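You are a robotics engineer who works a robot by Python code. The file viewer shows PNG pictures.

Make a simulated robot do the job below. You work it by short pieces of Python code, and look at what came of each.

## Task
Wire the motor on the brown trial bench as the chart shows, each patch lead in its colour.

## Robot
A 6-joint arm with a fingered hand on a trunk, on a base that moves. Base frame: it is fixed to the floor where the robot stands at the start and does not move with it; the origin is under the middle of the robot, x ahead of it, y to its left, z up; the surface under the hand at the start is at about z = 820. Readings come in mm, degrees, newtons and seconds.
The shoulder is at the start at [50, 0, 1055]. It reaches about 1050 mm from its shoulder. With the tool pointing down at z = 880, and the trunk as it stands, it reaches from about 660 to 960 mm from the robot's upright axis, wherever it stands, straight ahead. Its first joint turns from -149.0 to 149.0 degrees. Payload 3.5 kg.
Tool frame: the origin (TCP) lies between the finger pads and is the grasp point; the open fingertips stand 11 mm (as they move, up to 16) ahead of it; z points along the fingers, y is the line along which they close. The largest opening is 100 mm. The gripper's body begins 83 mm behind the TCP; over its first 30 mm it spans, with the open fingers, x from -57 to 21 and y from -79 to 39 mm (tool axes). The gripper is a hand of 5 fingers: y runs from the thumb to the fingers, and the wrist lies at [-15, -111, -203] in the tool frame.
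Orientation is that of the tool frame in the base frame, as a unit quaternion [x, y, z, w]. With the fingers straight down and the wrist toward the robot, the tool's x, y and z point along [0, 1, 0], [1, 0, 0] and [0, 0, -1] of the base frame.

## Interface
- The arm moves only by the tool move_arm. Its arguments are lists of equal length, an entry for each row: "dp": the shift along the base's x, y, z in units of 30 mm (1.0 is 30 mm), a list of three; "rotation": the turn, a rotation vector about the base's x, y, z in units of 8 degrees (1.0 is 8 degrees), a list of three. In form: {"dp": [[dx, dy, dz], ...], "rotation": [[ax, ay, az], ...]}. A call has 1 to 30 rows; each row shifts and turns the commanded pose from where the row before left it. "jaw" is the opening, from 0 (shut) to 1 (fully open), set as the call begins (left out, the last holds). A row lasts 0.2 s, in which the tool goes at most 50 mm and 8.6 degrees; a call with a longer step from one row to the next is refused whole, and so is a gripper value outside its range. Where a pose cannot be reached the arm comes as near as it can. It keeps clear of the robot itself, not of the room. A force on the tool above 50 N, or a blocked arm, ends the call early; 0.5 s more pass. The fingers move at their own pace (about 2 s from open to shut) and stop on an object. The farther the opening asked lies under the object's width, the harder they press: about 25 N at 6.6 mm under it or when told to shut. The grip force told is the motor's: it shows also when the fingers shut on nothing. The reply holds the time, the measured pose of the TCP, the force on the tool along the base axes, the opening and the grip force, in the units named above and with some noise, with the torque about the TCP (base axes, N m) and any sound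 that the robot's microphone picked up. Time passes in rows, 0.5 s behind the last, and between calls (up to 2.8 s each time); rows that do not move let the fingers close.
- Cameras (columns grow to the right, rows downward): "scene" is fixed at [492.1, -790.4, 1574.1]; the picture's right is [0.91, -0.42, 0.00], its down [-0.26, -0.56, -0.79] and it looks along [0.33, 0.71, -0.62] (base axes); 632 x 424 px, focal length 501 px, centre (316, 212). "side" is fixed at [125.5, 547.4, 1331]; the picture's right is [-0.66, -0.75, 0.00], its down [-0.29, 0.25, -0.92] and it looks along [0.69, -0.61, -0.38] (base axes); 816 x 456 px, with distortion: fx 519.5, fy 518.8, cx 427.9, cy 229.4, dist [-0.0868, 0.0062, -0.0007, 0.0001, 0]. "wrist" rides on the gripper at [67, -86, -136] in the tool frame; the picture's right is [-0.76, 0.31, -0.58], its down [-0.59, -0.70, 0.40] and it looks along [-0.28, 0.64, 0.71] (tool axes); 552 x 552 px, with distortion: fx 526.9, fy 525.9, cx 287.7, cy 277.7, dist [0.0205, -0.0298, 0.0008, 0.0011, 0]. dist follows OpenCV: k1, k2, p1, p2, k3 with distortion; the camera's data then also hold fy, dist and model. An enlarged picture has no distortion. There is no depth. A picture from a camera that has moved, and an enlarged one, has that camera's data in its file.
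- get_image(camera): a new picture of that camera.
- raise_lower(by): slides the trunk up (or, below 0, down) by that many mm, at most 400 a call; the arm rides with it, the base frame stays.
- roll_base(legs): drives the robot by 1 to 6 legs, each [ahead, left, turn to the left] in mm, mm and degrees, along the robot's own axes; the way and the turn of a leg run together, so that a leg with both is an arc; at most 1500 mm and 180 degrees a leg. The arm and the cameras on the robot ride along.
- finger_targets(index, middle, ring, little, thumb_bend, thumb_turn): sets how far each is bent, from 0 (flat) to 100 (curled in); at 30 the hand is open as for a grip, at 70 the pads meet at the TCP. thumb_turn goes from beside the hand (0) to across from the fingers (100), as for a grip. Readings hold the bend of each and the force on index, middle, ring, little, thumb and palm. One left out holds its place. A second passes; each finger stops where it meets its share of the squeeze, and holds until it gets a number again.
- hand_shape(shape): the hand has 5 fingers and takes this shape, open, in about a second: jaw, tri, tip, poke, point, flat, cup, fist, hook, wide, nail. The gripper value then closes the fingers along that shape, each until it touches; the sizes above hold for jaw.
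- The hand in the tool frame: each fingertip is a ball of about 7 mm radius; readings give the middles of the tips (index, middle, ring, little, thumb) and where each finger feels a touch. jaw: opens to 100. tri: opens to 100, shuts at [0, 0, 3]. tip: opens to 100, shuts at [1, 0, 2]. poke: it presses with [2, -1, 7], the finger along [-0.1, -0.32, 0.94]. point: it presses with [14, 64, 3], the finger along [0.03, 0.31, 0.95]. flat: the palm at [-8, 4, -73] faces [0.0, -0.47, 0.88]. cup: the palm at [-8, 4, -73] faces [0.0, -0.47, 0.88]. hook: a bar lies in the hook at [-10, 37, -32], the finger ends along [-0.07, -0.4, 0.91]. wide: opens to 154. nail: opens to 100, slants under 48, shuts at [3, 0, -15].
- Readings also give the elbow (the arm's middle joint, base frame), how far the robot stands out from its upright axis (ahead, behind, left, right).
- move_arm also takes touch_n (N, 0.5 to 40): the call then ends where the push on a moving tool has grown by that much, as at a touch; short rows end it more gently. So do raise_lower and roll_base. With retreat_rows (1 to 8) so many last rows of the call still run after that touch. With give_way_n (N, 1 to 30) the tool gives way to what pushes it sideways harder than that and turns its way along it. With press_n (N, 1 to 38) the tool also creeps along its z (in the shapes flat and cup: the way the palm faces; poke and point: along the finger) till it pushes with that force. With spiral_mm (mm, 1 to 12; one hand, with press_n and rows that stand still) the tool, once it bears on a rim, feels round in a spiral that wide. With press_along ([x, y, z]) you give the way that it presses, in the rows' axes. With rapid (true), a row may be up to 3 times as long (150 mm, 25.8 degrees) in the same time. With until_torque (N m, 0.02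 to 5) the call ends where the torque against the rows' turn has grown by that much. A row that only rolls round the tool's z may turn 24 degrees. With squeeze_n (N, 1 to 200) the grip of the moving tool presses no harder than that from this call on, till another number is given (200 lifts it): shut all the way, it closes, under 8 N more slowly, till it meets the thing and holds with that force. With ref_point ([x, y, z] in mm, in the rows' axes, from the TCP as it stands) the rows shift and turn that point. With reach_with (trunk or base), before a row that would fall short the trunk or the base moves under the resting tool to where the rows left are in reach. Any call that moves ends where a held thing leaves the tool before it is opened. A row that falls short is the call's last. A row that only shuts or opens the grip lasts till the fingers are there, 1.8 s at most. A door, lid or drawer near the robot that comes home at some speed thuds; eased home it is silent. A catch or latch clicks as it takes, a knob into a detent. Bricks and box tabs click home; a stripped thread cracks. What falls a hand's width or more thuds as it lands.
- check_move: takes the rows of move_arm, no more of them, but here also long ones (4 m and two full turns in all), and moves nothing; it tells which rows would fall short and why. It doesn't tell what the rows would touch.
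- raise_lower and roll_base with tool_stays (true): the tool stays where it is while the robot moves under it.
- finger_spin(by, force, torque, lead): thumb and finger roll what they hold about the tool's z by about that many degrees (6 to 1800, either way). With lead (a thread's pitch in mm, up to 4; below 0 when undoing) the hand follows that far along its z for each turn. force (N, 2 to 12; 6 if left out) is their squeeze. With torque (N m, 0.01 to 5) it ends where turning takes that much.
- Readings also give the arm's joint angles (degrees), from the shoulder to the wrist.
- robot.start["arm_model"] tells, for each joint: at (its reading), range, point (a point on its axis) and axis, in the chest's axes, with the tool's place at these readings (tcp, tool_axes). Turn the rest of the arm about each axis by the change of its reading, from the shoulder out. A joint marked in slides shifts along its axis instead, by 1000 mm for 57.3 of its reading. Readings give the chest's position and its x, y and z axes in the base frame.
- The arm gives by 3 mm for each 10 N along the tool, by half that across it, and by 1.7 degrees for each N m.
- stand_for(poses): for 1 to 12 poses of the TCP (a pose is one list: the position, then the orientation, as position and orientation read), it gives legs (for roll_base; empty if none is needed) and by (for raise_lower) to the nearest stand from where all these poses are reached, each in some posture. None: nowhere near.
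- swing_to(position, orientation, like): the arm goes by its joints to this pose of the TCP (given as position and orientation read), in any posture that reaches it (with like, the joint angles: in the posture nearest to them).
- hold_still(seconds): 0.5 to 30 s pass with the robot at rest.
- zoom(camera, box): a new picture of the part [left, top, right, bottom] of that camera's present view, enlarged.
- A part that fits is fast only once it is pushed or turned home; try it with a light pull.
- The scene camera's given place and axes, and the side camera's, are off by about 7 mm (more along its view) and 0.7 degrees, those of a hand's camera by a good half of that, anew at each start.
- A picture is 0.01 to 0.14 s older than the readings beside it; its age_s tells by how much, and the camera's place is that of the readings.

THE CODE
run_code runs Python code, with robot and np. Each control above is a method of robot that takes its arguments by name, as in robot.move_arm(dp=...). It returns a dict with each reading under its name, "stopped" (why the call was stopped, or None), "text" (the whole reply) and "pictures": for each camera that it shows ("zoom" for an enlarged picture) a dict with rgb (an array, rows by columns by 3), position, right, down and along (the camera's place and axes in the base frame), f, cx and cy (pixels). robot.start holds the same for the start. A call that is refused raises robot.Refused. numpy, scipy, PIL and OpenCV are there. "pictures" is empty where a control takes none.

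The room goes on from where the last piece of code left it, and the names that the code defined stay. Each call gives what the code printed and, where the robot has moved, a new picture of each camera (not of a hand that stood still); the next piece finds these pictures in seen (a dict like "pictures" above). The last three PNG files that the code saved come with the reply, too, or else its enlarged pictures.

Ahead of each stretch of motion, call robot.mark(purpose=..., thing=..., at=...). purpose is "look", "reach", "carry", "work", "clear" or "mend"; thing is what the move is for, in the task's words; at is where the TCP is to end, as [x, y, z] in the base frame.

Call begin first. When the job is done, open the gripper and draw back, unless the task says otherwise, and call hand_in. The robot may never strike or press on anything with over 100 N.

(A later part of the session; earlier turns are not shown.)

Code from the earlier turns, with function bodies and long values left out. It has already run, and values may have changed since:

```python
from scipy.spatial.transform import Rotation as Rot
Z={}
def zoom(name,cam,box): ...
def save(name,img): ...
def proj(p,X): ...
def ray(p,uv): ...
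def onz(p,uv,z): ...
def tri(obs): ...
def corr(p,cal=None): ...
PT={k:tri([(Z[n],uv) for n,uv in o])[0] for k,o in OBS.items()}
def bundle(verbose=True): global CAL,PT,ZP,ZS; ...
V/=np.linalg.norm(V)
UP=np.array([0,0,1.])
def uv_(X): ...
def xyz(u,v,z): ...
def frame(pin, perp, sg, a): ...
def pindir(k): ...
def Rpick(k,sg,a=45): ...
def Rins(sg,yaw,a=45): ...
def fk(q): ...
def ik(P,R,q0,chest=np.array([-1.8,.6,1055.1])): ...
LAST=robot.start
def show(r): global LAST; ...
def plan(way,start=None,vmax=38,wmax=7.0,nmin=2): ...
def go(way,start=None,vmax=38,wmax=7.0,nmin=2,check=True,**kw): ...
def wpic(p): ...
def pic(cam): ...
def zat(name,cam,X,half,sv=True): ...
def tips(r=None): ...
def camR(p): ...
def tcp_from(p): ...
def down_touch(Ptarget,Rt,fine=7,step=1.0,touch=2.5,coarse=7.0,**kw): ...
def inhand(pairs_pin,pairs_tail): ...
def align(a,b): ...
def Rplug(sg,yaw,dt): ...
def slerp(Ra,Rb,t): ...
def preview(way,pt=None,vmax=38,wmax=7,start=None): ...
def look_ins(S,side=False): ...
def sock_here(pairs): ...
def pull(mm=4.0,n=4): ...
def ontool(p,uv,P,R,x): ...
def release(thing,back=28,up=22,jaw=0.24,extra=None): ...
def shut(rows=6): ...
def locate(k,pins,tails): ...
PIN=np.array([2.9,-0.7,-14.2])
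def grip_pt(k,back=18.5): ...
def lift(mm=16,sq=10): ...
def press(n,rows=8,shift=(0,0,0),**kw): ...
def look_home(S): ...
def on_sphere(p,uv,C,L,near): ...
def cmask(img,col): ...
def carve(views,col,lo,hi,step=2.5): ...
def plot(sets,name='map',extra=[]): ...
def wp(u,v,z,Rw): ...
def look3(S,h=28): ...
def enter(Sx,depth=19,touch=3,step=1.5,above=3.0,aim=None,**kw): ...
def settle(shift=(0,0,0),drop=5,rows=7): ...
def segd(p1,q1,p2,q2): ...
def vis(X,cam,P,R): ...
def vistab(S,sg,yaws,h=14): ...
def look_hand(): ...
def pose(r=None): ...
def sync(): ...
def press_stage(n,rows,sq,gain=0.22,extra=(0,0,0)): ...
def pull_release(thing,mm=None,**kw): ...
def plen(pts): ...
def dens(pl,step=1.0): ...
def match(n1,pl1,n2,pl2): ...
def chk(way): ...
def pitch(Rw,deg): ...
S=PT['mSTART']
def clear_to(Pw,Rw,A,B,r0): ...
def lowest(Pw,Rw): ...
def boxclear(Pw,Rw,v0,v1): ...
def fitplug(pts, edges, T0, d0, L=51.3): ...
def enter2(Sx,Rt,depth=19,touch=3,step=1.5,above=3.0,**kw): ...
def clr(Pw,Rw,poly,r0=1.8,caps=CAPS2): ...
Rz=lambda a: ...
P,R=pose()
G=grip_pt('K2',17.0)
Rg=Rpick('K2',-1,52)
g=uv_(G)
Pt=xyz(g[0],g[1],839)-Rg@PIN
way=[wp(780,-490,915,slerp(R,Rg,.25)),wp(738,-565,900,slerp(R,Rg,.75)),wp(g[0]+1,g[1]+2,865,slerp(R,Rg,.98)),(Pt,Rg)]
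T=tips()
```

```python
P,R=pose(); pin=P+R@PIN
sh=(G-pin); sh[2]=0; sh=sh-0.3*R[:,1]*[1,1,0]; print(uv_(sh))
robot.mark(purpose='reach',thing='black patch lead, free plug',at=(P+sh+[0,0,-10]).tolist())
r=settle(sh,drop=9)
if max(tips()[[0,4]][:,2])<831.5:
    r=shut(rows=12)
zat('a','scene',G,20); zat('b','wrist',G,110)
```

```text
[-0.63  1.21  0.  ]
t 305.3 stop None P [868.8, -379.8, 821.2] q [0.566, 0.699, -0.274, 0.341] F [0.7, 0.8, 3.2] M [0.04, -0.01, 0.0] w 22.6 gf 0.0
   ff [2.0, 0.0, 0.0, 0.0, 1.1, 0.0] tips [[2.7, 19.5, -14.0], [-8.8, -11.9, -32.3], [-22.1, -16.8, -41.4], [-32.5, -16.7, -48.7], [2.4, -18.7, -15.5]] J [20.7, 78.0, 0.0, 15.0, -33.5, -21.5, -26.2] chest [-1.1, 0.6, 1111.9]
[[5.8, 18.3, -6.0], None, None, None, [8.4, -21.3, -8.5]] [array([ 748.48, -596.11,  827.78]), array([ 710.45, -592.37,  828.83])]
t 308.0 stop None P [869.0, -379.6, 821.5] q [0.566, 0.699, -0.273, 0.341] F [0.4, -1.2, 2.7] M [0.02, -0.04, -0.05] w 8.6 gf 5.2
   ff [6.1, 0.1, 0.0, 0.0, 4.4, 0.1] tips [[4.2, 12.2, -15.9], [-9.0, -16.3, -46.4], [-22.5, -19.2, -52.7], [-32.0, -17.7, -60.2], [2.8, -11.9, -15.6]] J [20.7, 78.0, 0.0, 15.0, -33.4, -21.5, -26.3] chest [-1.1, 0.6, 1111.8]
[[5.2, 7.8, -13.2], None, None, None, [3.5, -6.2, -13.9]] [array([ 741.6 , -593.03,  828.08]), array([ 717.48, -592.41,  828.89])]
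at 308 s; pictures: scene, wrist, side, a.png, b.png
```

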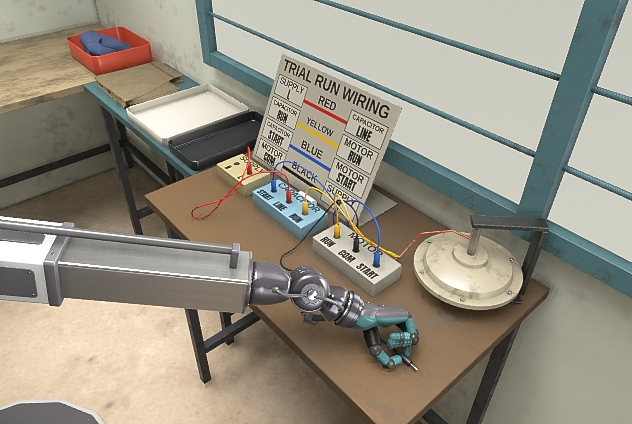

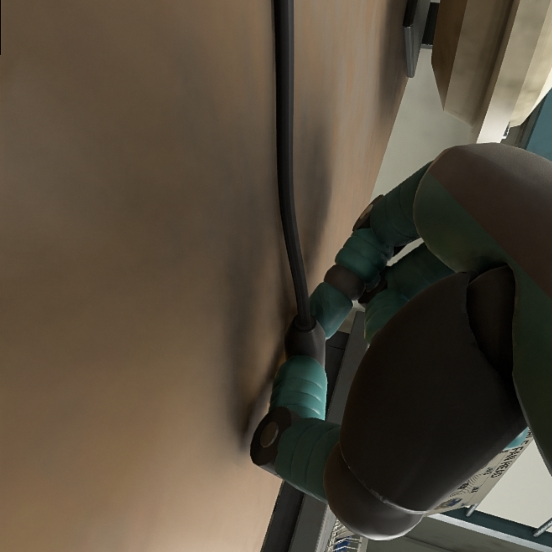

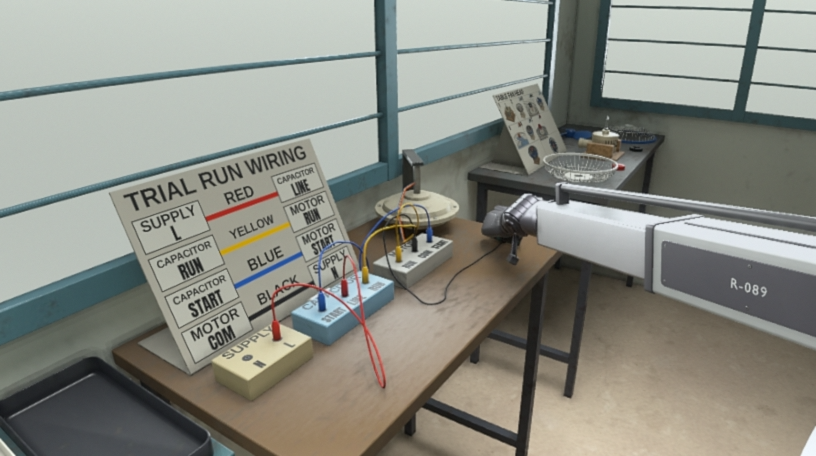

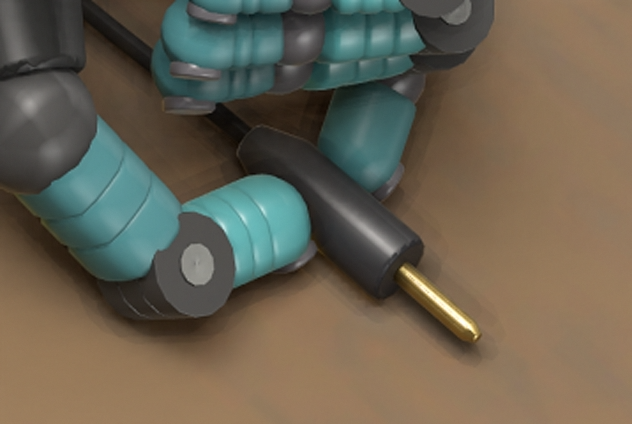

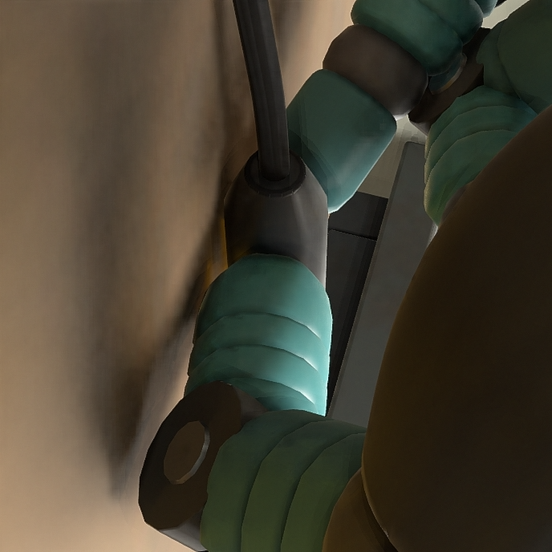

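```python
P,R=pose()
pt=(PT['K2p']-P)@R+[0,2,0]; dt=pindir('K2')@R
robot.mark(purpose='carry',thing='black patch lead, free plug to SUPPLY N',at=(PT['N']+[0,0,40]).tolist())
r=lift(); sync()
P,R=pose(); C=P+R@(pt-24*dt)
zat('a','scene',C,18); zat('b','wrist',C,70); zat('c','side',C,14)
for n in 'abc': print(n,'pin,face,tail',proj(corr(Z[n]),[P+R@pt,P+R@(pt-18*dt),P+R@(pt-51.3*dt)]).round(1).tolist())
```

```text
t 309.1 stop None P [868.9, -380.6, 836.4] q [0.565, 0.699, -0.274, 0.341] F [0.0, 1.2, 0.6] M [-0.04, -0.01, -0.01] w 7.4 gf 4.1
   ff [5.0, 0.1, 0.1, 0.0, 4.7, 0.0] tips [[4.2, 11.2, -15.3], [-8.5, -16.5, -46.0], [-22.9, -18.3, -53.8], [-31.9, -16.9, -60.5], [3.3, -12.7, -15.4]] J [20.7, 79.2, 0.0, 14.8, -31.8, -22.5, -28.0] chest [-0.9, 0.6, 1111.8]
[[4.6, 6.0, -14.6], None, None, None, [3.2, -6.0, -12.8]]
   settled by [-0.6   0.45 -0.88]
a pin,face,tail [[433.5, 322.6], [345.2, 239.8], [187.8, 92.0]]
b pin,face,tail [[274.4, 416.0], [275.6, 313.9], [278.4, 79.0]]
c pin,face,tail [[470.6, 184.2], [422.7, 215.6], [331.4, 275.4]]
at 309 s; pictures: scene, wrist, side, a.png, b.png, c.png
```

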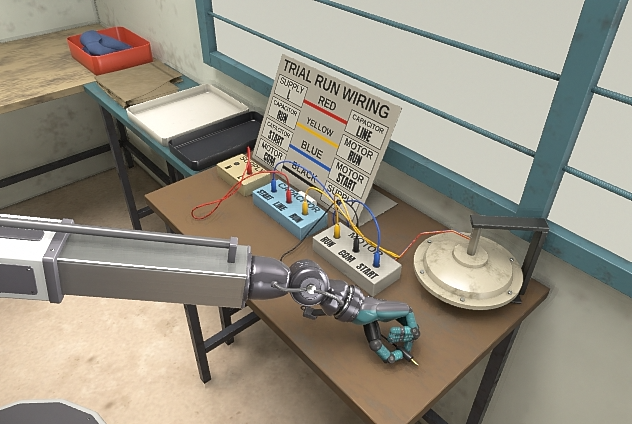

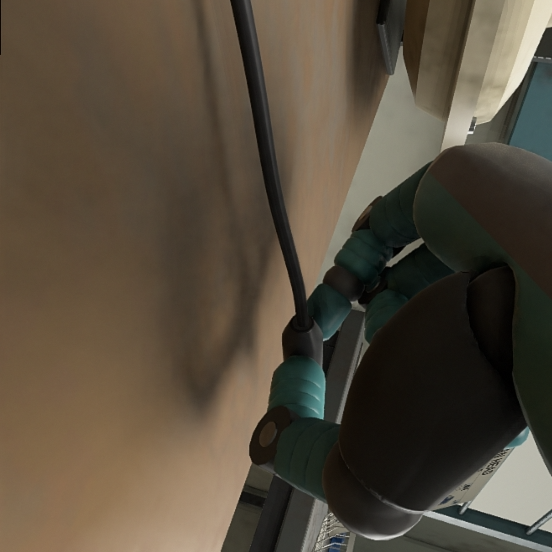

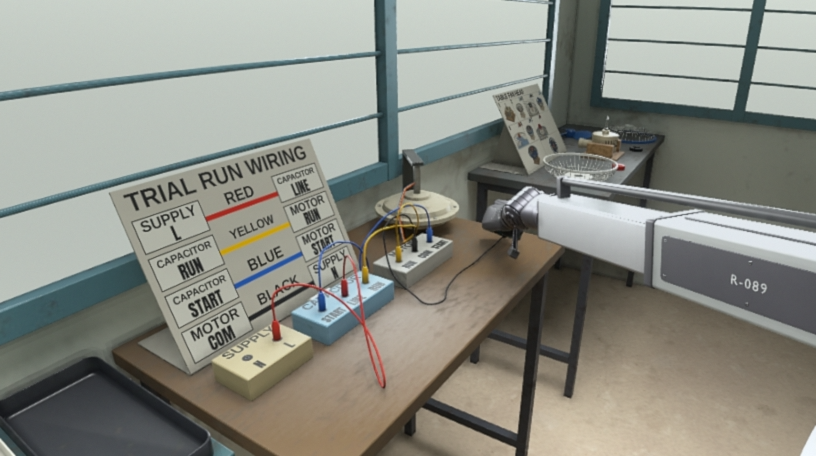

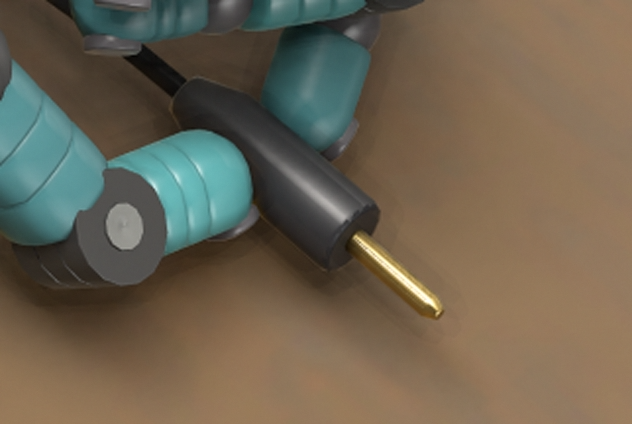

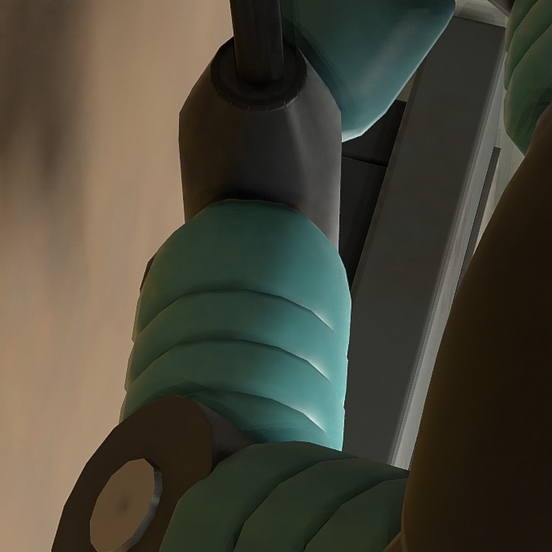

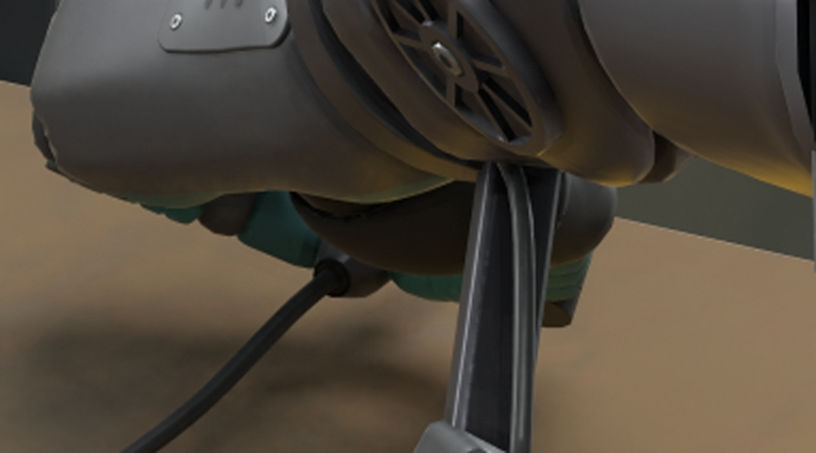

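```python
T_,d=fitplug([('a',0,(189,94),1),('a',None,(441,314),1),('a',33.5,(353,238),0.7),('c',0,(330,277),0.7),('b',0,(259,68),1)],[('b',(179,122)),('b',(184,215)),('b',(341,128)),('b',(339,245))],P+R@(pt-51.3*dt),R@dt)
X=T_+51.3*d; print('tail',uv_(T_),'pin',uv_(X),'dir',uv_(d))
pt=(X-P)@R; dt=d@R; print(pt,dt,'a',np.degrees(np.arctan2(dt[2],-dt[0])))
mid=(np.array(LAST['fingertips'][0])+np.array(LAST['fingertips'][4]))/2
print('axis passes the tips middle at',(pt-dt*((pt-mid)@dt))-mid,'pin to pinch',(pt-mid)@dt)
S=PT['N']
for yaw in [0,-10,-15,-20,-25,-30,-40]:
    Ri=Rplug(-1,yaw,dt); Ph=S-[0,0,21]-Ri@pt; Pe=S+[0,0,14]-Ri@pt
    print(yaw,'L plug',round(clear_to(Ph,Ri,PT['L'],PT['L']+[0,0,30],6.5)),boxclear(Ph,Ri,1,127),'ring pt',uv_(Ph+Ri@[-33,12,-33]).round(),{c:(round(vis(S+[0,0,14],c,Pe,Ri)),round(vis(Pe+Ri@(pt-52*dt),c,Pe,Ri))) for c in('scene','side')},ik(Pe,Ri,np.array([-25,84,0,13,-50,-50,95.]),np.array(LAST['chest position'])).round())
```

```text
res [-0.3   0.07 -0.11  0.1  -0.46 -0.2  -0.07  0.03 -0.02  0.01  0.39 -0.7   0.09  0.06  0.15 -0.07  0.08 -0.42 -0.25]
tail [ 730.07 -578.73  840.47] pin [ 728.8  -630.02  840.37] dir [-0.02 -1.   -0.  ]
[-17.61   2.88  14.54] [-0.62  0.05  0.79] a 51.90853425838866
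axis passes the tips middle at [1.33 1.87 0.93] pin to pinch 36.83123485924596
0 L plug 5 (np.float64(2.0), [802.0, 66.0, 872.0]) ring pt [799.  82. 867.] {'scene': (5, -3), 'side': (-10, -26)} [-34.  85.  -0.  12. -48. -70. 133.]
-10 L plug 13 (np.float64(2.0), [798.0, 73.0, 872.0]) ring pt [798.  90. 867.] {'scene': (9, 3), 'side': (-20, -49)} [-35.  85.  -0.  14. -49. -78. 141.]
-15 L plug 17 (np.float64(2.0), [797.0, 77.0, 872.0]) ring pt [798.  93. 867.] {'scene': (11, 6), 'side': (-22, -51)} [-36.  85.  -0.  15. -49. -82. 144.]
-20 L plug 21 (np.float64(2.1), [795.0, 81.0, 872.0]) ring pt [798.  97. 867.] {'scene': (12, 9), 'side': (-24, -52)} [-36.  85.   0.  15. -49. -86. 147.]
-25 L plug 25 (np.float64(2.3), [795.0, 85.0, 872.0]) ring pt [798. 101. 867.] {'scene': (14, 10), 'side': (-25, -53)} [-36.  86.   0.  16. -49. -90. 151.]
-30 L plug 29 (np.float64(2.4), [794.0, 89.0, 872.0]) ring pt [799. 104. 867.] {'scene': (16, 10), 'side': (-25, -53)} [-36.  86.  -0.  17. -48. -94. 154.]
-40 L plug 36 (np.float64(2.4), [794.0, 97.0, 872.0]) ring pt [802. 111. 867.] {'scene': (20, 10), 'side': (-23, -50)} [ -36.   86.   -0.   19.  -47. -101.  161.]
at 309 s; pictures: none, as the robot has not moved
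```

```python
P,R=pose(); Ri=Rplug(-1,-12,dt); Pe=S+[0,0,14]-Ri@pt; e=uv_(Pe+Ri@PIN); print(e)
Rm=Rplug(-1,-5,dt)
way=[wp(724,-585,890,slerp(R,Rm,.17)),wp(705,-505,970,slerp(R,Rm,.62)),wp(700,-375,1020,slerp(R,Rm,.95)),wp(735,-215,1042,Rm),wp(775,-90,1042,slerp(Rm,Ri,.5))]
preview(way,pt,vmax=28,wmax=7)
```

```text
[839.07  94.86 910.33]
0 pinch [ 728. -594.  847.] pin [ 728. -630.  845.] cam [ 655. -452.  873.] wrist [ 628. -450.  978.] little [ 757. -598.  908.] [ 21.  80.  15. -32. -23. -26.]
2 pinch [ 726. -589.  875.] pin [ 722. -624.  868.] cam [ 666. -443.  908.] wrist [ 627. -447. 1009.] little [ 746. -603.  938.] [ 21.  82.  14. -31. -26. -16.]
4 pinch [ 722. -580.  901.] pin [ 716. -613.  890.] cam [ 678. -431.  946.] wrist [ 623. -442. 1040.] little [ 731. -604.  965.] [ 20.  84.  14. -30. -30.  -4.]
6 pinch [ 718. -565.  923.] pin [ 709. -595.  906.] cam [ 687. -418.  982.] wrist [ 618. -431. 1065.] little [ 714. -597.  983.] [ 20.  86.  13. -30. -33.   9.]
8 pinch [ 713. -545.  942.] pin [ 702. -571.  920.] cam [ 693. -402. 1016.] wrist [ 611. -415. 1086.] little [ 696. -583.  996.] [ 19.  88.  12. -29. -37.  22.]
10 pinch [ 708. -521.  960.] pin [ 697. -542.  934.] cam [ 695. -386. 1049.] wrist [ 603. -395. 1106.] little [ 678. -562. 1005.] [ 18.  89.  11. -28. -40.  35.]
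12 pinch [ 703. -492.  978.] pin [ 694. -508.  948.] cam [ 695. -369. 1083.] wrist [ 595. -370. 1125.] little [ 661. -533. 1013.] [ 17.  91.  10. -28. -44.  49.]
14 pinch [ 698. -450.  997.] pin [ 693. -460.  964.] cam [ 690. -343. 1119.] wrist [ 585. -332. 1143.] little [ 645. -487. 1017.] [ 14.  93.   8. -27. -48.  66.]
16 pinch [ 697. -401. 1014.] pin [ 695. -406.  979.] cam [ 685. -309. 1147.] wrist [ 579. -285. 1158.] little [ 637. -432. 1021.] [ 11.  94.   7. -27. -51.  81.]
18 pinch [ 704. -352. 1025.] pin [ 704. -356.  989.] cam [ 689. -266. 1161.] wrist [ 584. -237. 1168.] little [ 642. -380. 1028.] [  6.  96.   6. -30. -55.  90.]
20 pinch [ 714. -300. 1034.] pin [ 715. -302.  999.] cam [ 697. -217. 1173.] wrist [ 593. -186. 1177.] little [ 651. -327. 1035.] [  1.  97.   5. -32. -58.  97.]
22 pinch [ 727. -246. 1041.] pin [ 728. -248. 1005.] cam [ 709. -165. 1180.] wrist [ 605. -132. 1184.] little [ 664. -272. 1040.] [ -4.  97.   5. -35. -62. 103.]
24 pinch [ 741. -193. 1042.] pin [ 743. -195. 1007.] cam [ 724. -113. 1181.] wrist [ 621.  -78. 1185.] little [ 678. -218. 1041.] [-10.  97.   6. -38. -65. 110.]
26 pinch [ 758. -141. 1042.] pin [ 759. -143. 1007.] cam [ 742.  -60. 1182.] wrist [ 640.  -23. 1185.] little [ 693. -164. 1040.] [-15.  97.   7. -41. -70. 115.]
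28 pinch [ 772.  -97. 1042.] pin [ 774.  -99. 1007.] cam [ 759.  -16. 1181.] wrist [ 658.   24. 1185.] little [ 708. -119. 1041.] [-20.  97.   8. -44. -73. 120.]
29 pinch [ 775.  -90. 1042.] pin [ 776.  -92. 1007.] cam [ 762.   -9. 1181.] wrist [ 661.   32. 1185.] little [ 710. -111. 1041.] [-20.  97.   8. -44. -74. 121.]
every row is in reach
at 309 s; pictures: scene, wrist, side
```

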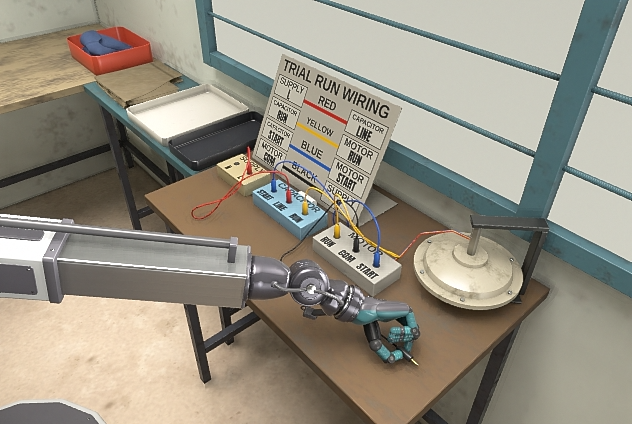

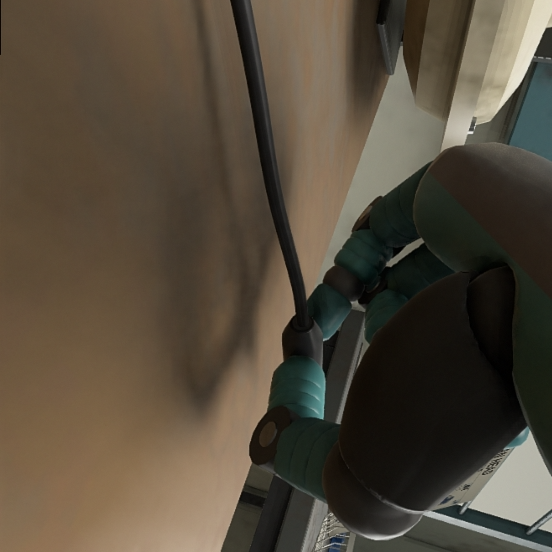

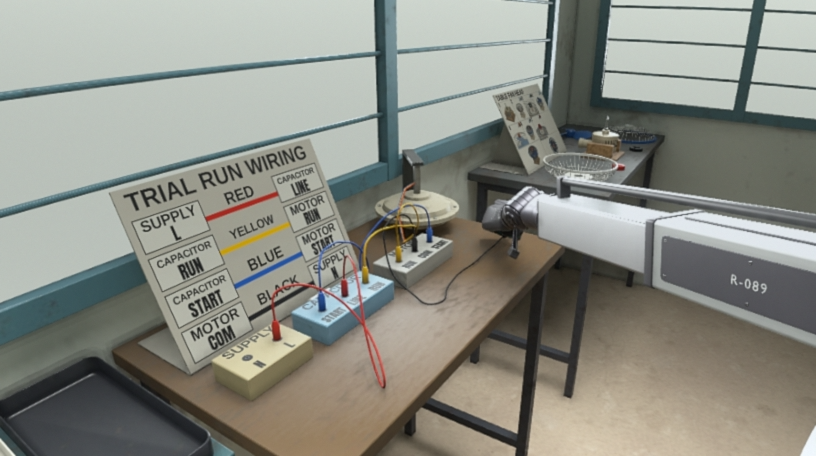

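```python
robot.mark(purpose='carry',thing='black patch lead, free plug to SUPPLY N',at=Pe.tolist())
r=go(way,vmax=28,wmax=7); print(r.get('touch'))
sync()
zat('a','scene',xyz(810,-180,950),80); zat('c','side',xyz(810,-150,950),100)
```

```text
t 315.6 stop None P [776.0, 131.4, 1029.8] q [0.943, 0.059, 0.324, -0.044] F [-1.0, 0.2, 0.1] M [0.01, 0.01, 0.02] w 7.4 gf 4.7
   ff [4.6, 0.0, 0.0, 0.1, 4.3, 0.1] tips [[4.2, 11.2, -15.3], [-8.5, -16.5, -46.0], [-23.0, -19.3, -52.8], [-32.8, -16.6, -60.5], [3.3, -12.7, -15.4]] J [-20.4, 96.7, 0.0, 7.9, -43.8, -73.8, 120.4] chest [-0.3, 0.3, 1112.4]
   rows 30 err [0.28 0.55 0.78] [-0.18 -0.04  0.33]
[[3.5, 5.6, -15.4], None, None, None, [3.9, -6.4, -14.1]]
   settled by [-0.67 -0.6  -0.69]
at 316 s; pictures: scene, wrist, side, a.png, c.png
```

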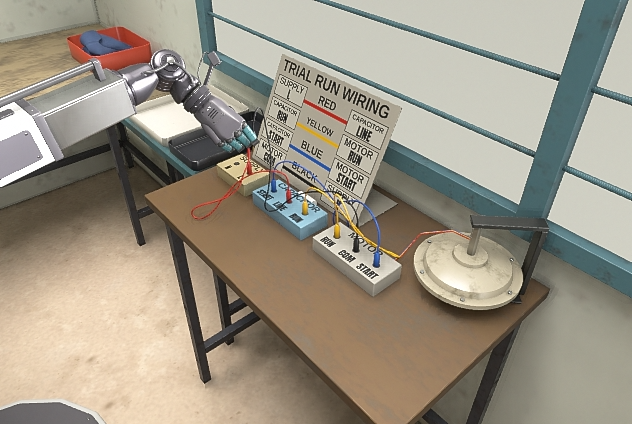

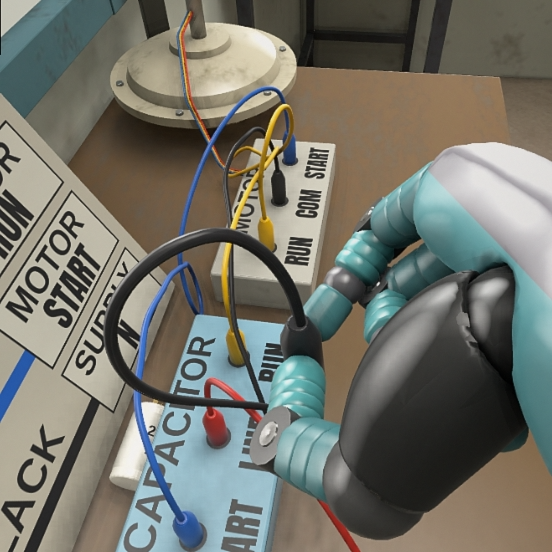

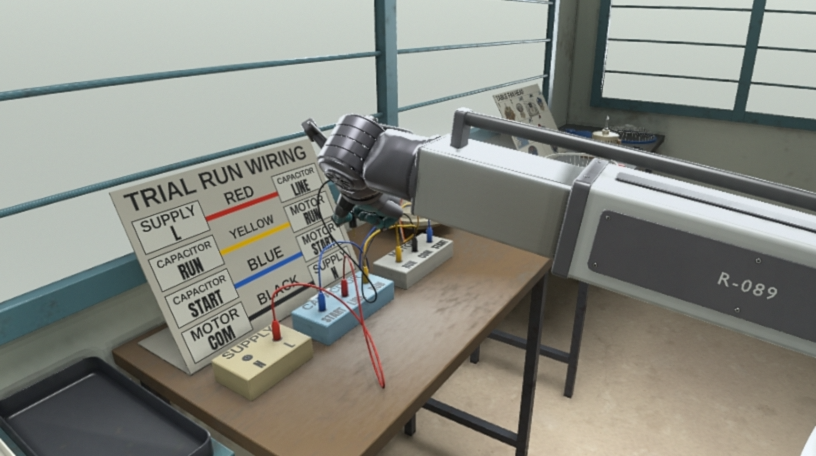

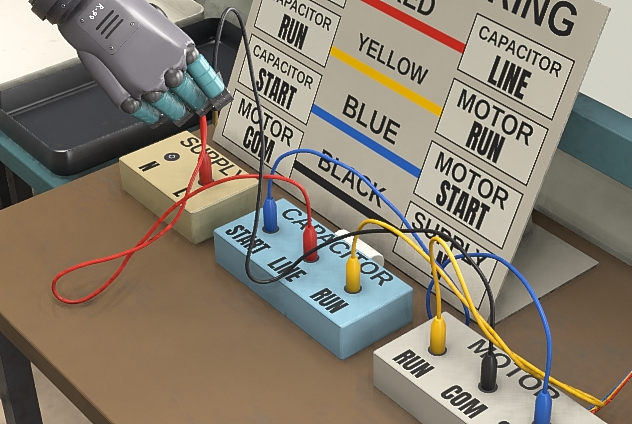

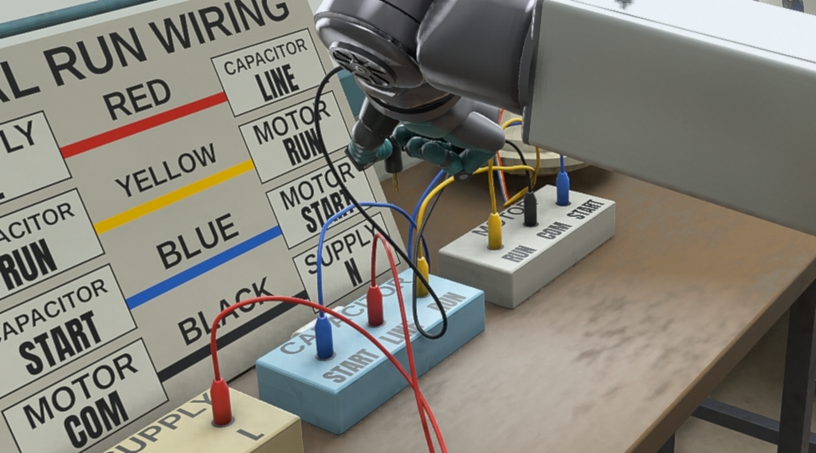

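```python
P,R=pose()
way=[wp(806,15,1032,slerp(R,Ri,.7)),wp(829,84,988,Ri),wp(e[0]-2,e[1],945,Ri),(Pe,Ri)]
preview(way,pt,vmax=22,wmax=6)
r=go(way,vmax=22,wmax=6); print(r.get('touch'))
sync(); P,R=pose()
zat('a','scene',S+[0,0,30],17); zat('b','wrist',P+R@(pt-26*dt),70); zat('d','scene',xyz(830,-120,930),70)
for n in 'ab': print(n,'sock,pin,tail',proj(corr(Z[n]),[S,P+R@pt,P+R@(pt-51.3*dt)]).round(1).tolist())
```

```text
0 pinch [ 776.  -84. 1042.] pin [ 778.  -86. 1007.] cam [ 763.   -2. 1181.] wrist [ 662.   38. 1184.] little [ 712. -105. 1041.] [-21.  97.   8. -44. -74. 121.]
2 pinch [ 787.  -48. 1040.] pin [ 788.  -50. 1005.] cam [ 775.   34. 1180.] wrist [ 675.   76. 1183.] little [ 722.  -68. 1039.] [-24.  96.   9. -45. -77. 124.]
4 pinch [ 799.   -8. 1036.] pin [ 800.  -10. 1000.] cam [ 789.   74. 1175.] wrist [ 689.  118. 1178.] little [ 733.  -27. 1035.] [-28.  96.  10. -47. -80. 128.]
6 pinch [ 811.   31. 1028.] pin [812.  28. 992.] cam [ 802.  113. 1167.] wrist [ 703.  158. 1170.] little [ 745.   12. 1026.] [-31.  95.  11. -47. -82. 131.]
8 pinch [ 823.   69. 1005.] pin [825.  67. 970.] cam [ 815.  151. 1145.] wrist [ 717.  197. 1148.] little [ 757.   52. 1004.] [-34.  93.  13. -48. -83. 135.]
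10 pinch [832.  90. 974.] pin [833.  88. 938.] cam [ 825.  172. 1113.] wrist [ 726.  218. 1116.] little [766.  73. 972.] [-35.  90.  14. -49. -83. 138.]
12 pinch [838.  95. 931.] pin [839.  93. 895.] cam [ 830.  177. 1070.] wrist [ 732.  223. 1074.] little [772.  78. 930.] [-35.  87.  14. -49. -81. 141.]
14 pinch [839.  95. 910.] pin [840.  93. 875.] cam [ 831.  177. 1050.] wrist [ 733.  223. 1053.] little [773.  78. 909.] [-35.  85.  14. -49. -80. 142.]
every row is in reach
t 319.0 stop None P [786.6, 326.9, 897.0] q [0.944, 0.024, 0.326, -0.033] F [0.7, -1.2, -0.5] M [0.0, 0.0, -0.02] w 7.4 gf 4.7
   ff [4.6, 0.1, 0.1, 0.0, 4.3, 0.0] tips [[4.2, 11.2, -15.3], [-8.5, -16.5, -46.0], [-23.0, -19.3, -52.8], [-32.8, -16.6, -60.5], [1.8, -11.8, -15.0]] J [-35.3, 85.4, 0.0, 14.3, -49.1, -79.9, 142.2] chest [-0.3, 0.8, 1112.4]
   rows 15 err [ 0.95  1.05 -0.35] [-0.06 -0.11 -0.38]
[[4.3, 5.7, -14.4], None, None, None, [3.3, -6.1, -13.9]]
   settled by [ 0.09 -1.12  1.35]
a sock,pin,tail [[328.4, 331.6], [327.1, 271.1], [304.6, 61.2]]
b sock,pin,tail [[289.2, 492.6], [277.8, 419.0], [273.1, 102.7]]
at 319 s; pictures: scene, wrist, side, a.png, b.png, d.png
```

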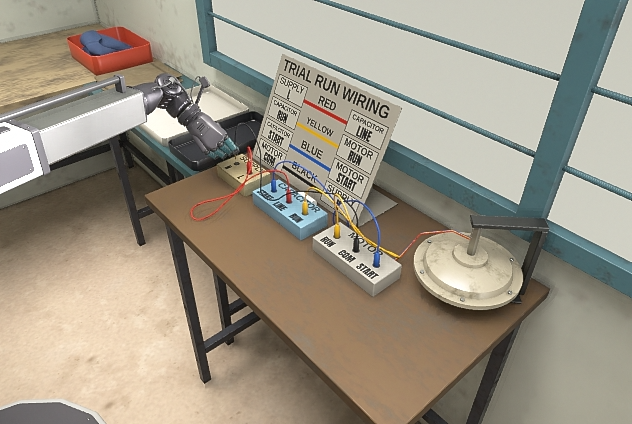

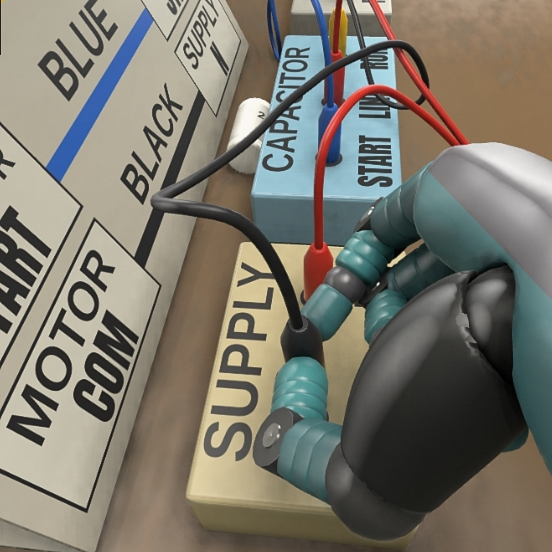

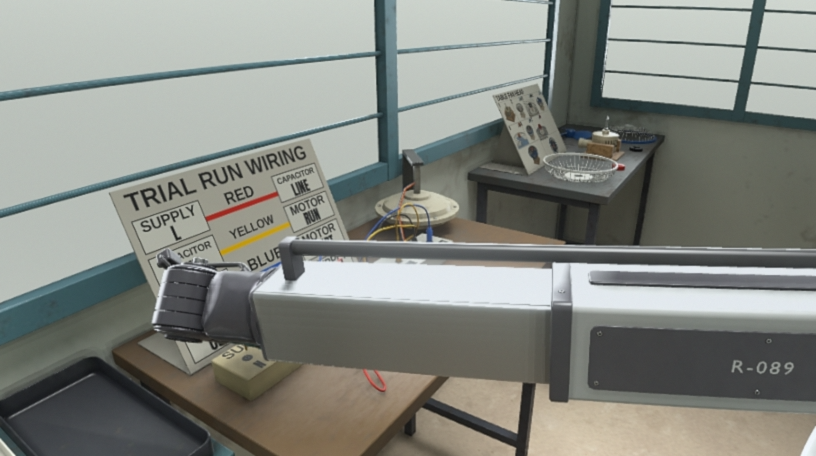

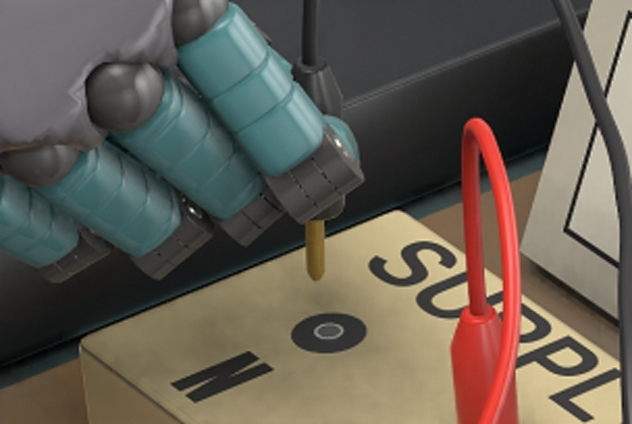

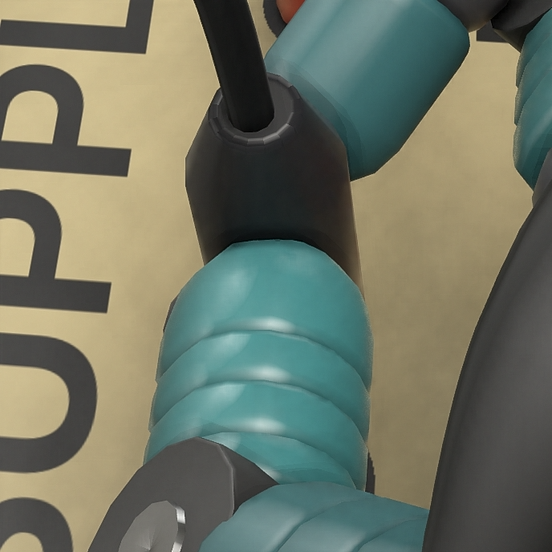

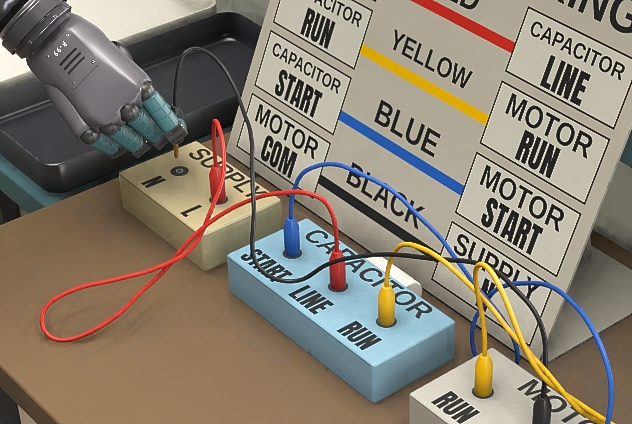

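```python
T_,d=fitplug([('a',0,(310,66),1),('a',None,(317,280),1),('a',33.5,(315,209),0.6),('b',0,(252,108),1)],[('b',(186,177)),('b',(203,258)),('b',(348,162)),('b',(360,280))],P+R@(pt-51.3*dt),R@dt)
X=T_+51.3*d; print('tail',uv_(T_),'pin',uv_(X),'dir',uv_(d),'tool',(X-P)@R,d@R)
print('sock by scene',uv_(onz(corr(Z['a']),(328,331),S[2])),uv_(S))
for px in [(369,450),(375,480)]:
    q=onz(corr(Z['b']),px,S[2]+0.3); print(uv_(q-S),np.linalg.norm((q-S)[:2]))
for px in [(263,5),(279,36)]:
    q=onz(corr(Z['b']),px,S[2]+0.3); print('L',uv_(q-PT['L']),np.linalg.norm((q-PT['L'])[:2]))
zat('c','side',S+[0,0,10],14); print(proj(corr(Z['c']),[S,X]))
zat('w','wrist',S+[0,0,0],200); 
im=Z['w']['rgb'].copy()
for u,v in [(879,127),(879,1),(797,127),(797,1)]:
    print((u,v),proj(corr(Z['w']),[xyz(u,v,860.9)]).round(1))
```

```text
res [ 0.27 -0.04  0.04 -0.03 -0.06 -0.1   0.06  0.11  0.21 -0.38 -0.07 -0.06 -0.21 -0.2  -0.11 -0.15]
tail [842.41  92.05 925.8 ] pin [838.49  92.32 874.65] dir [-0.08  0.01 -1.  ] tool [-20.5    3.55  13.85] [-0.68  0.06  0.74]
sock by scene [840.25  92.94 860.93] [840.23  92.69 860.93]
[-7.63 -5.02  0.3 ] 9.132819496694017
[-8.37 -1.86  0.3 ] 8.575889169883368
L [ 7.5  -0.45  0.3 ] 7.516696691039036
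L [5.29 3.97 0.3 ] 6.612618960996702
[[422.98 302.79]
 [419.68 198.32]]
(879, 127) [[116.3 485.9]]
(879, 1) [[188.7 129.8]]
(797, 127) [[441. 515.]]
(797, 1) [[415.2 140.4]]
at 319 s; pictures: c.png, w.png
```

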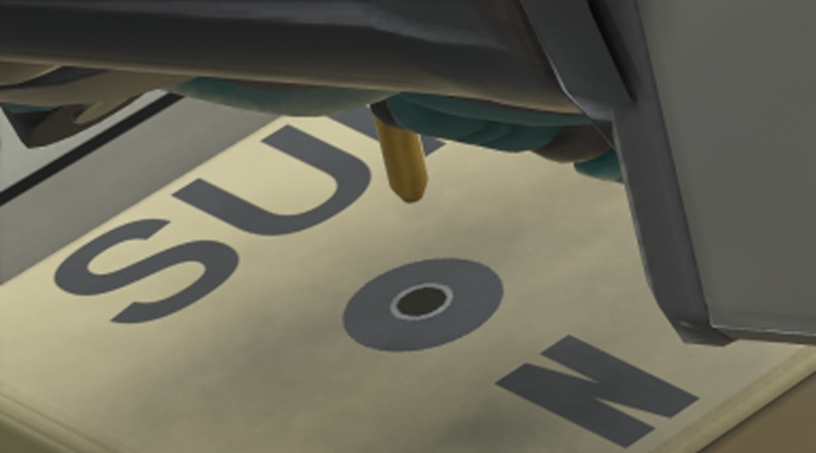

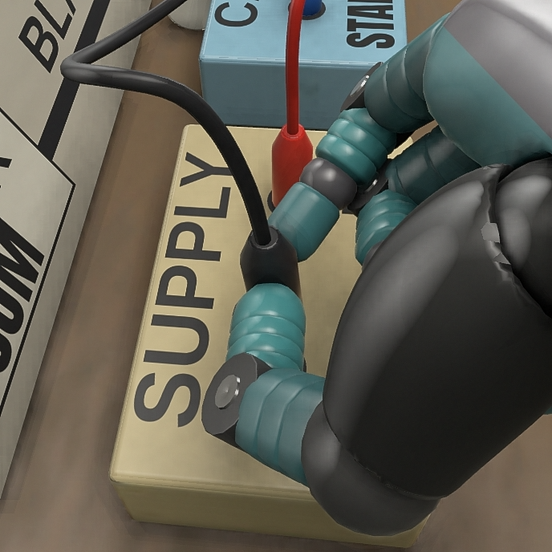

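```python
X2,e_=tri([(corr(Z['a']),(317,280)),(corr(Z['c']),(412,201))]); print('pin',uv_(X2),e_)
Sx=sock_here([('a',(328,331)),('c',(421,301))])
pt=(X2-P)@R; dt=d@R
aim=-UP+0.3*(d+UP); aim/=np.linalg.norm(aim)
Rt=align(R@dt,aim)@R; Ph=Sx-[0,0,21]-Rt@pt
mid=(np.array(LAST['fingertips'][0])+np.array(LAST['fingertips'][4]))/2
print('offset',(pt-dt*((pt-mid)@dt))-mid,(pt-mid)@dt,'ring pt',uv_(Ph+Rt@[-33,12,-33]).round(),boxclear(Ph,Rt,1,127),'L',clear_to(Ph,Rt,PT['L'],PT['L']+[0,0,30],6.5))
robot.mark(purpose='work',thing='black patch lead plug into SUPPLY N',at=(Sx-[0,0,18]-Rt@pt).tolist())
r=enter2(Sx,Rt,touch=3.5)
zat('a','scene',S+[0,0,22],17); zat('b','wrist',pose()[0]+pose()[1]@(pt-26*dt),70)
```

```text
pin [838.91  92.93 874.41] [np.float64(0.07699349849274098), np.float64(0.07699349849264867)]
socket [840.24  92.82 861.11] [0.1 0.1]
offset [1.96 0.97 1.72] 37.61852711169836 ring pt [798.  91. 867.] (np.float64(1.4), [798.0, 74.0, 871.0]) L 15.216711186608407
t 322.0 stop stopped in row 13: the force on the tool changed by as much as was asked; the commanded pose now lies on the row's line, as far along as the tool got P [786.2, 327.2, 878.5] q [0.936, 0.024, 0.35, -0.038] F [-0.2, 0.5, 1.5] M [0.01, 0.02, -0.01] w 6.6 gf 8.8
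   ff [7.9, 0.0, 0.1, 0.0, 7.5, 0.0] tips [[4.1, 9.9, -15.2], [-8.2, -15.6, -49.2], [-23.0, -19.0, -55.2], [-32.8, -16.9, -61.4], [1.8, -11.8, -15.0]] J [-35.6, 83.2, 0.0, 14.1, -51.1, -77.1, 146.2] chest [-0.5, 0.7, 1112.4]
   pin vs socket [-0.17  1.5  -6.89] touch [[3.5, 5.7, -14.1], None, None, None, [3.0, -6.5, -13.0]] []
at 322 s; pictures: scene, wrist, side, a.png, b.png
```

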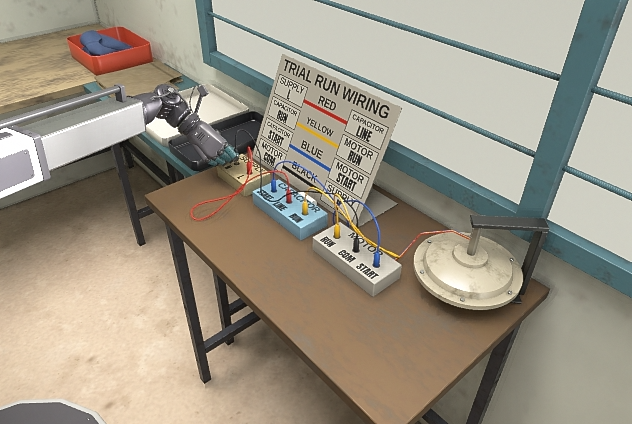

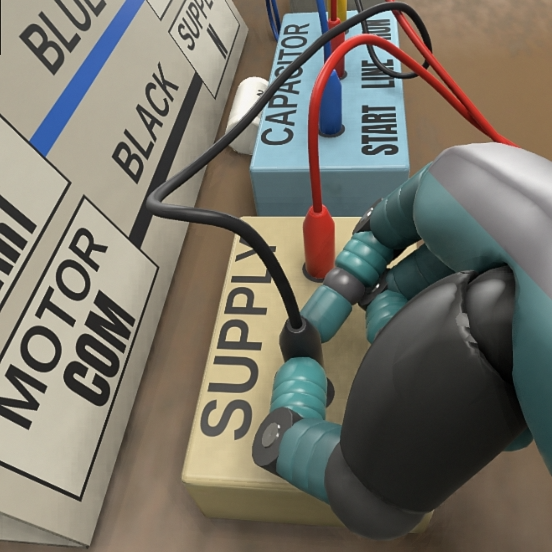

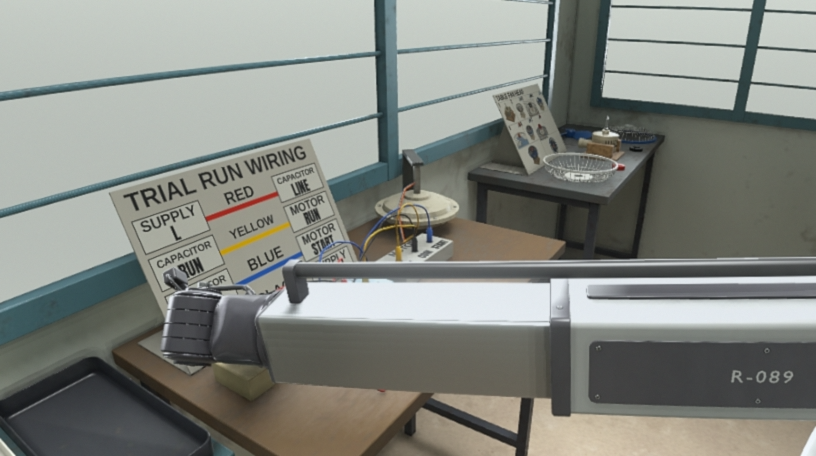

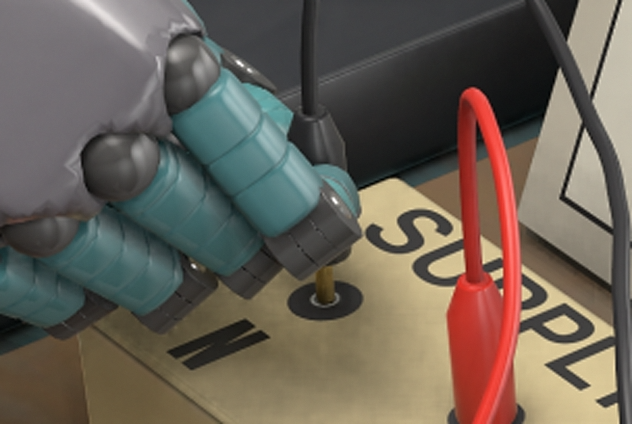

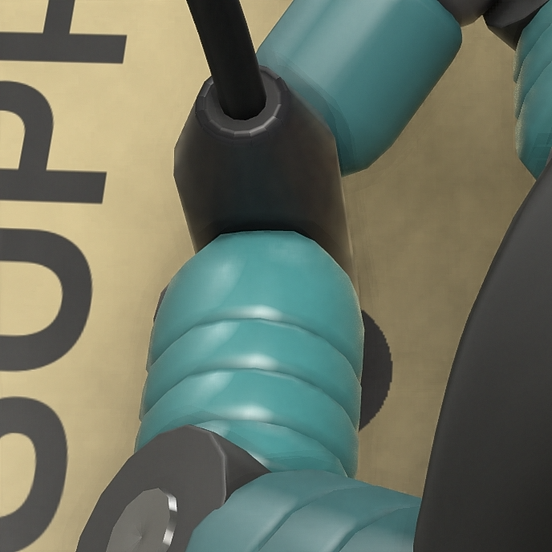

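```python
r=press(10,rows=9,shift=tuple(-0.4*V),squeeze_n=13)
zat('a','scene',S+[0,0,22],17); zat('b','wrist',pose()[0]+pose()[1]@(pt-26*dt),70)
```

```text
t 323.9 stop None P [786.2, 327.2, 871.0] q [0.935, 0.023, 0.351, -0.037] F [-0.9, 1.1, 7.8] M [0.04, 0.0, 0.02] w 7.1 gf 13.6
   ff [14.7, 0.0, 0.0, 0.1, 14.9, 0.0] tips [[4.7, 10.4, -15.6], [-8.2, -15.6, -49.2], [-23.0, -19.0, -55.2], [-32.8, -16.9, -61.4], [3.6, -11.9, -16.1]] J [-35.6, 82.7, 0.0, 14.1, -51.2, -76.7, 146.7] chest [-1.2, 1.5, 1112.7]
   dz -7.5 pin vs socket [ -0.12   1.48 -14.4 ] touch [[5.3, 6.7, -15.5], None, None, None, [1.6, -6.3, -11.6]] ['mean force: [-0.79, 0.86, 5.25]']
at 324 s; pictures: scene, wrist, side, a.png, b.png
```

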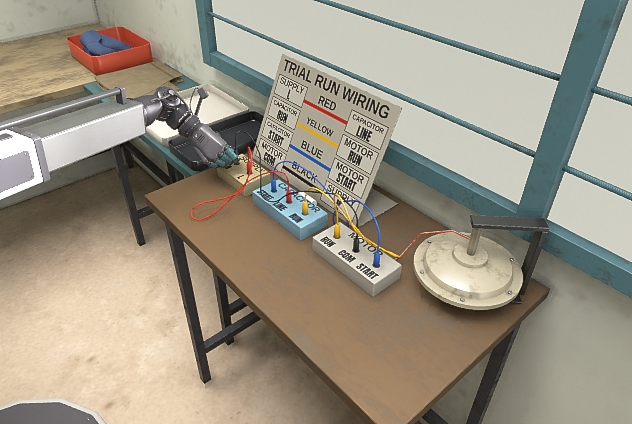

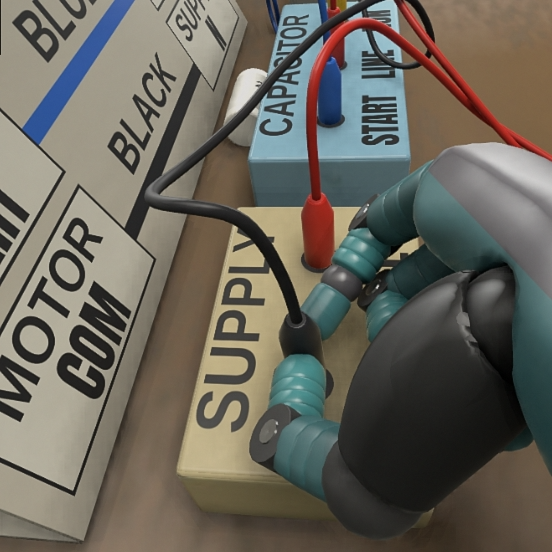

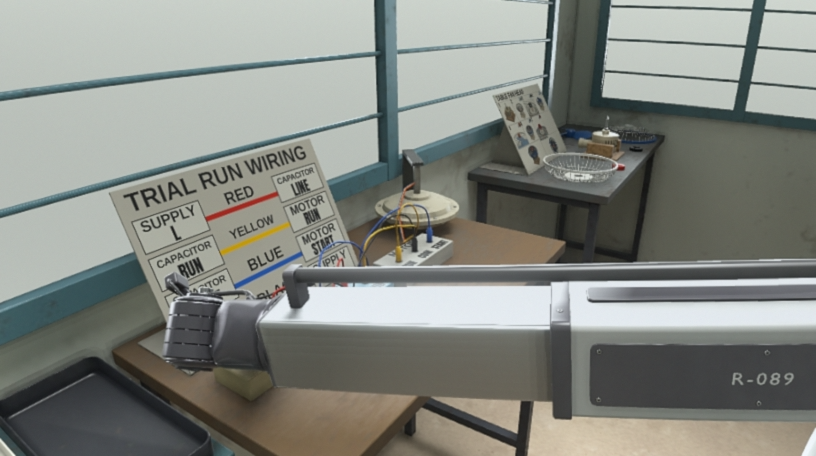

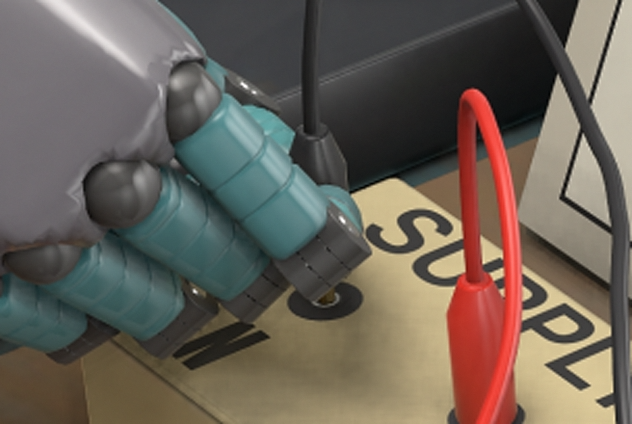

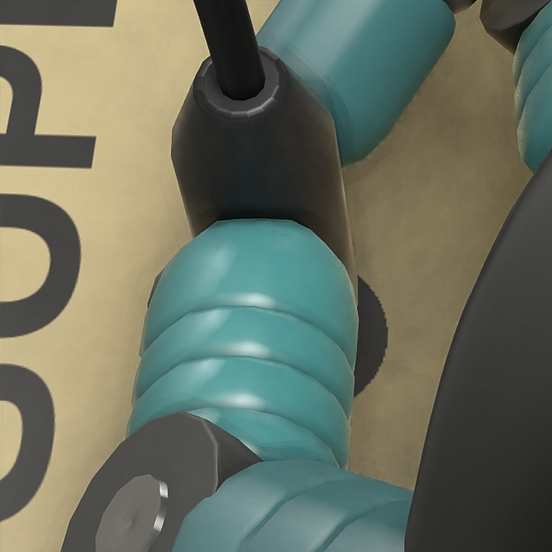

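```python
r=press(17,rows=10,shift=(-0.3,0.3,0),squeeze_n=22)
zat('a','scene',S+[0,0,22],17); zat('b','wrist',pose()[0]+pose()[1]@(pt-26*dt),70)
```

```text
t 326.1 stop None P [784.1, 326.9, 867.2] q [0.935, 0.023, 0.351, -0.037] F [-1.6, -0.5, 14.8] M [0.07, 0.08, 0.0] w 6.6 gf 21.8
   ff [24.1, 0.0, 0.0, 0.0, 22.6, 0.0] tips [[4.6, 9.3, -15.9], [-8.4, -15.6, -50.3], [-23.0, -19.0, -55.2], [-32.8, -16.9, -61.4], [3.9, -11.8, -14.4]] J [-35.6, 82.3, 0.0, 14.1, -51.3, -76.5, 147.0] chest [-1.7, 1.2, 1112.6]
   dz -3.8 pin vs socket [ -2.22   1.77 -18.2 ] touch [[3.5, 6.9, -15.3], None, None, None, [3.0, -5.4, -11.2]] ['mean force: [-1.68, -0.04, 14.81]']
at 326 s; pictures: scene, wrist, side, a.png, b.png
```

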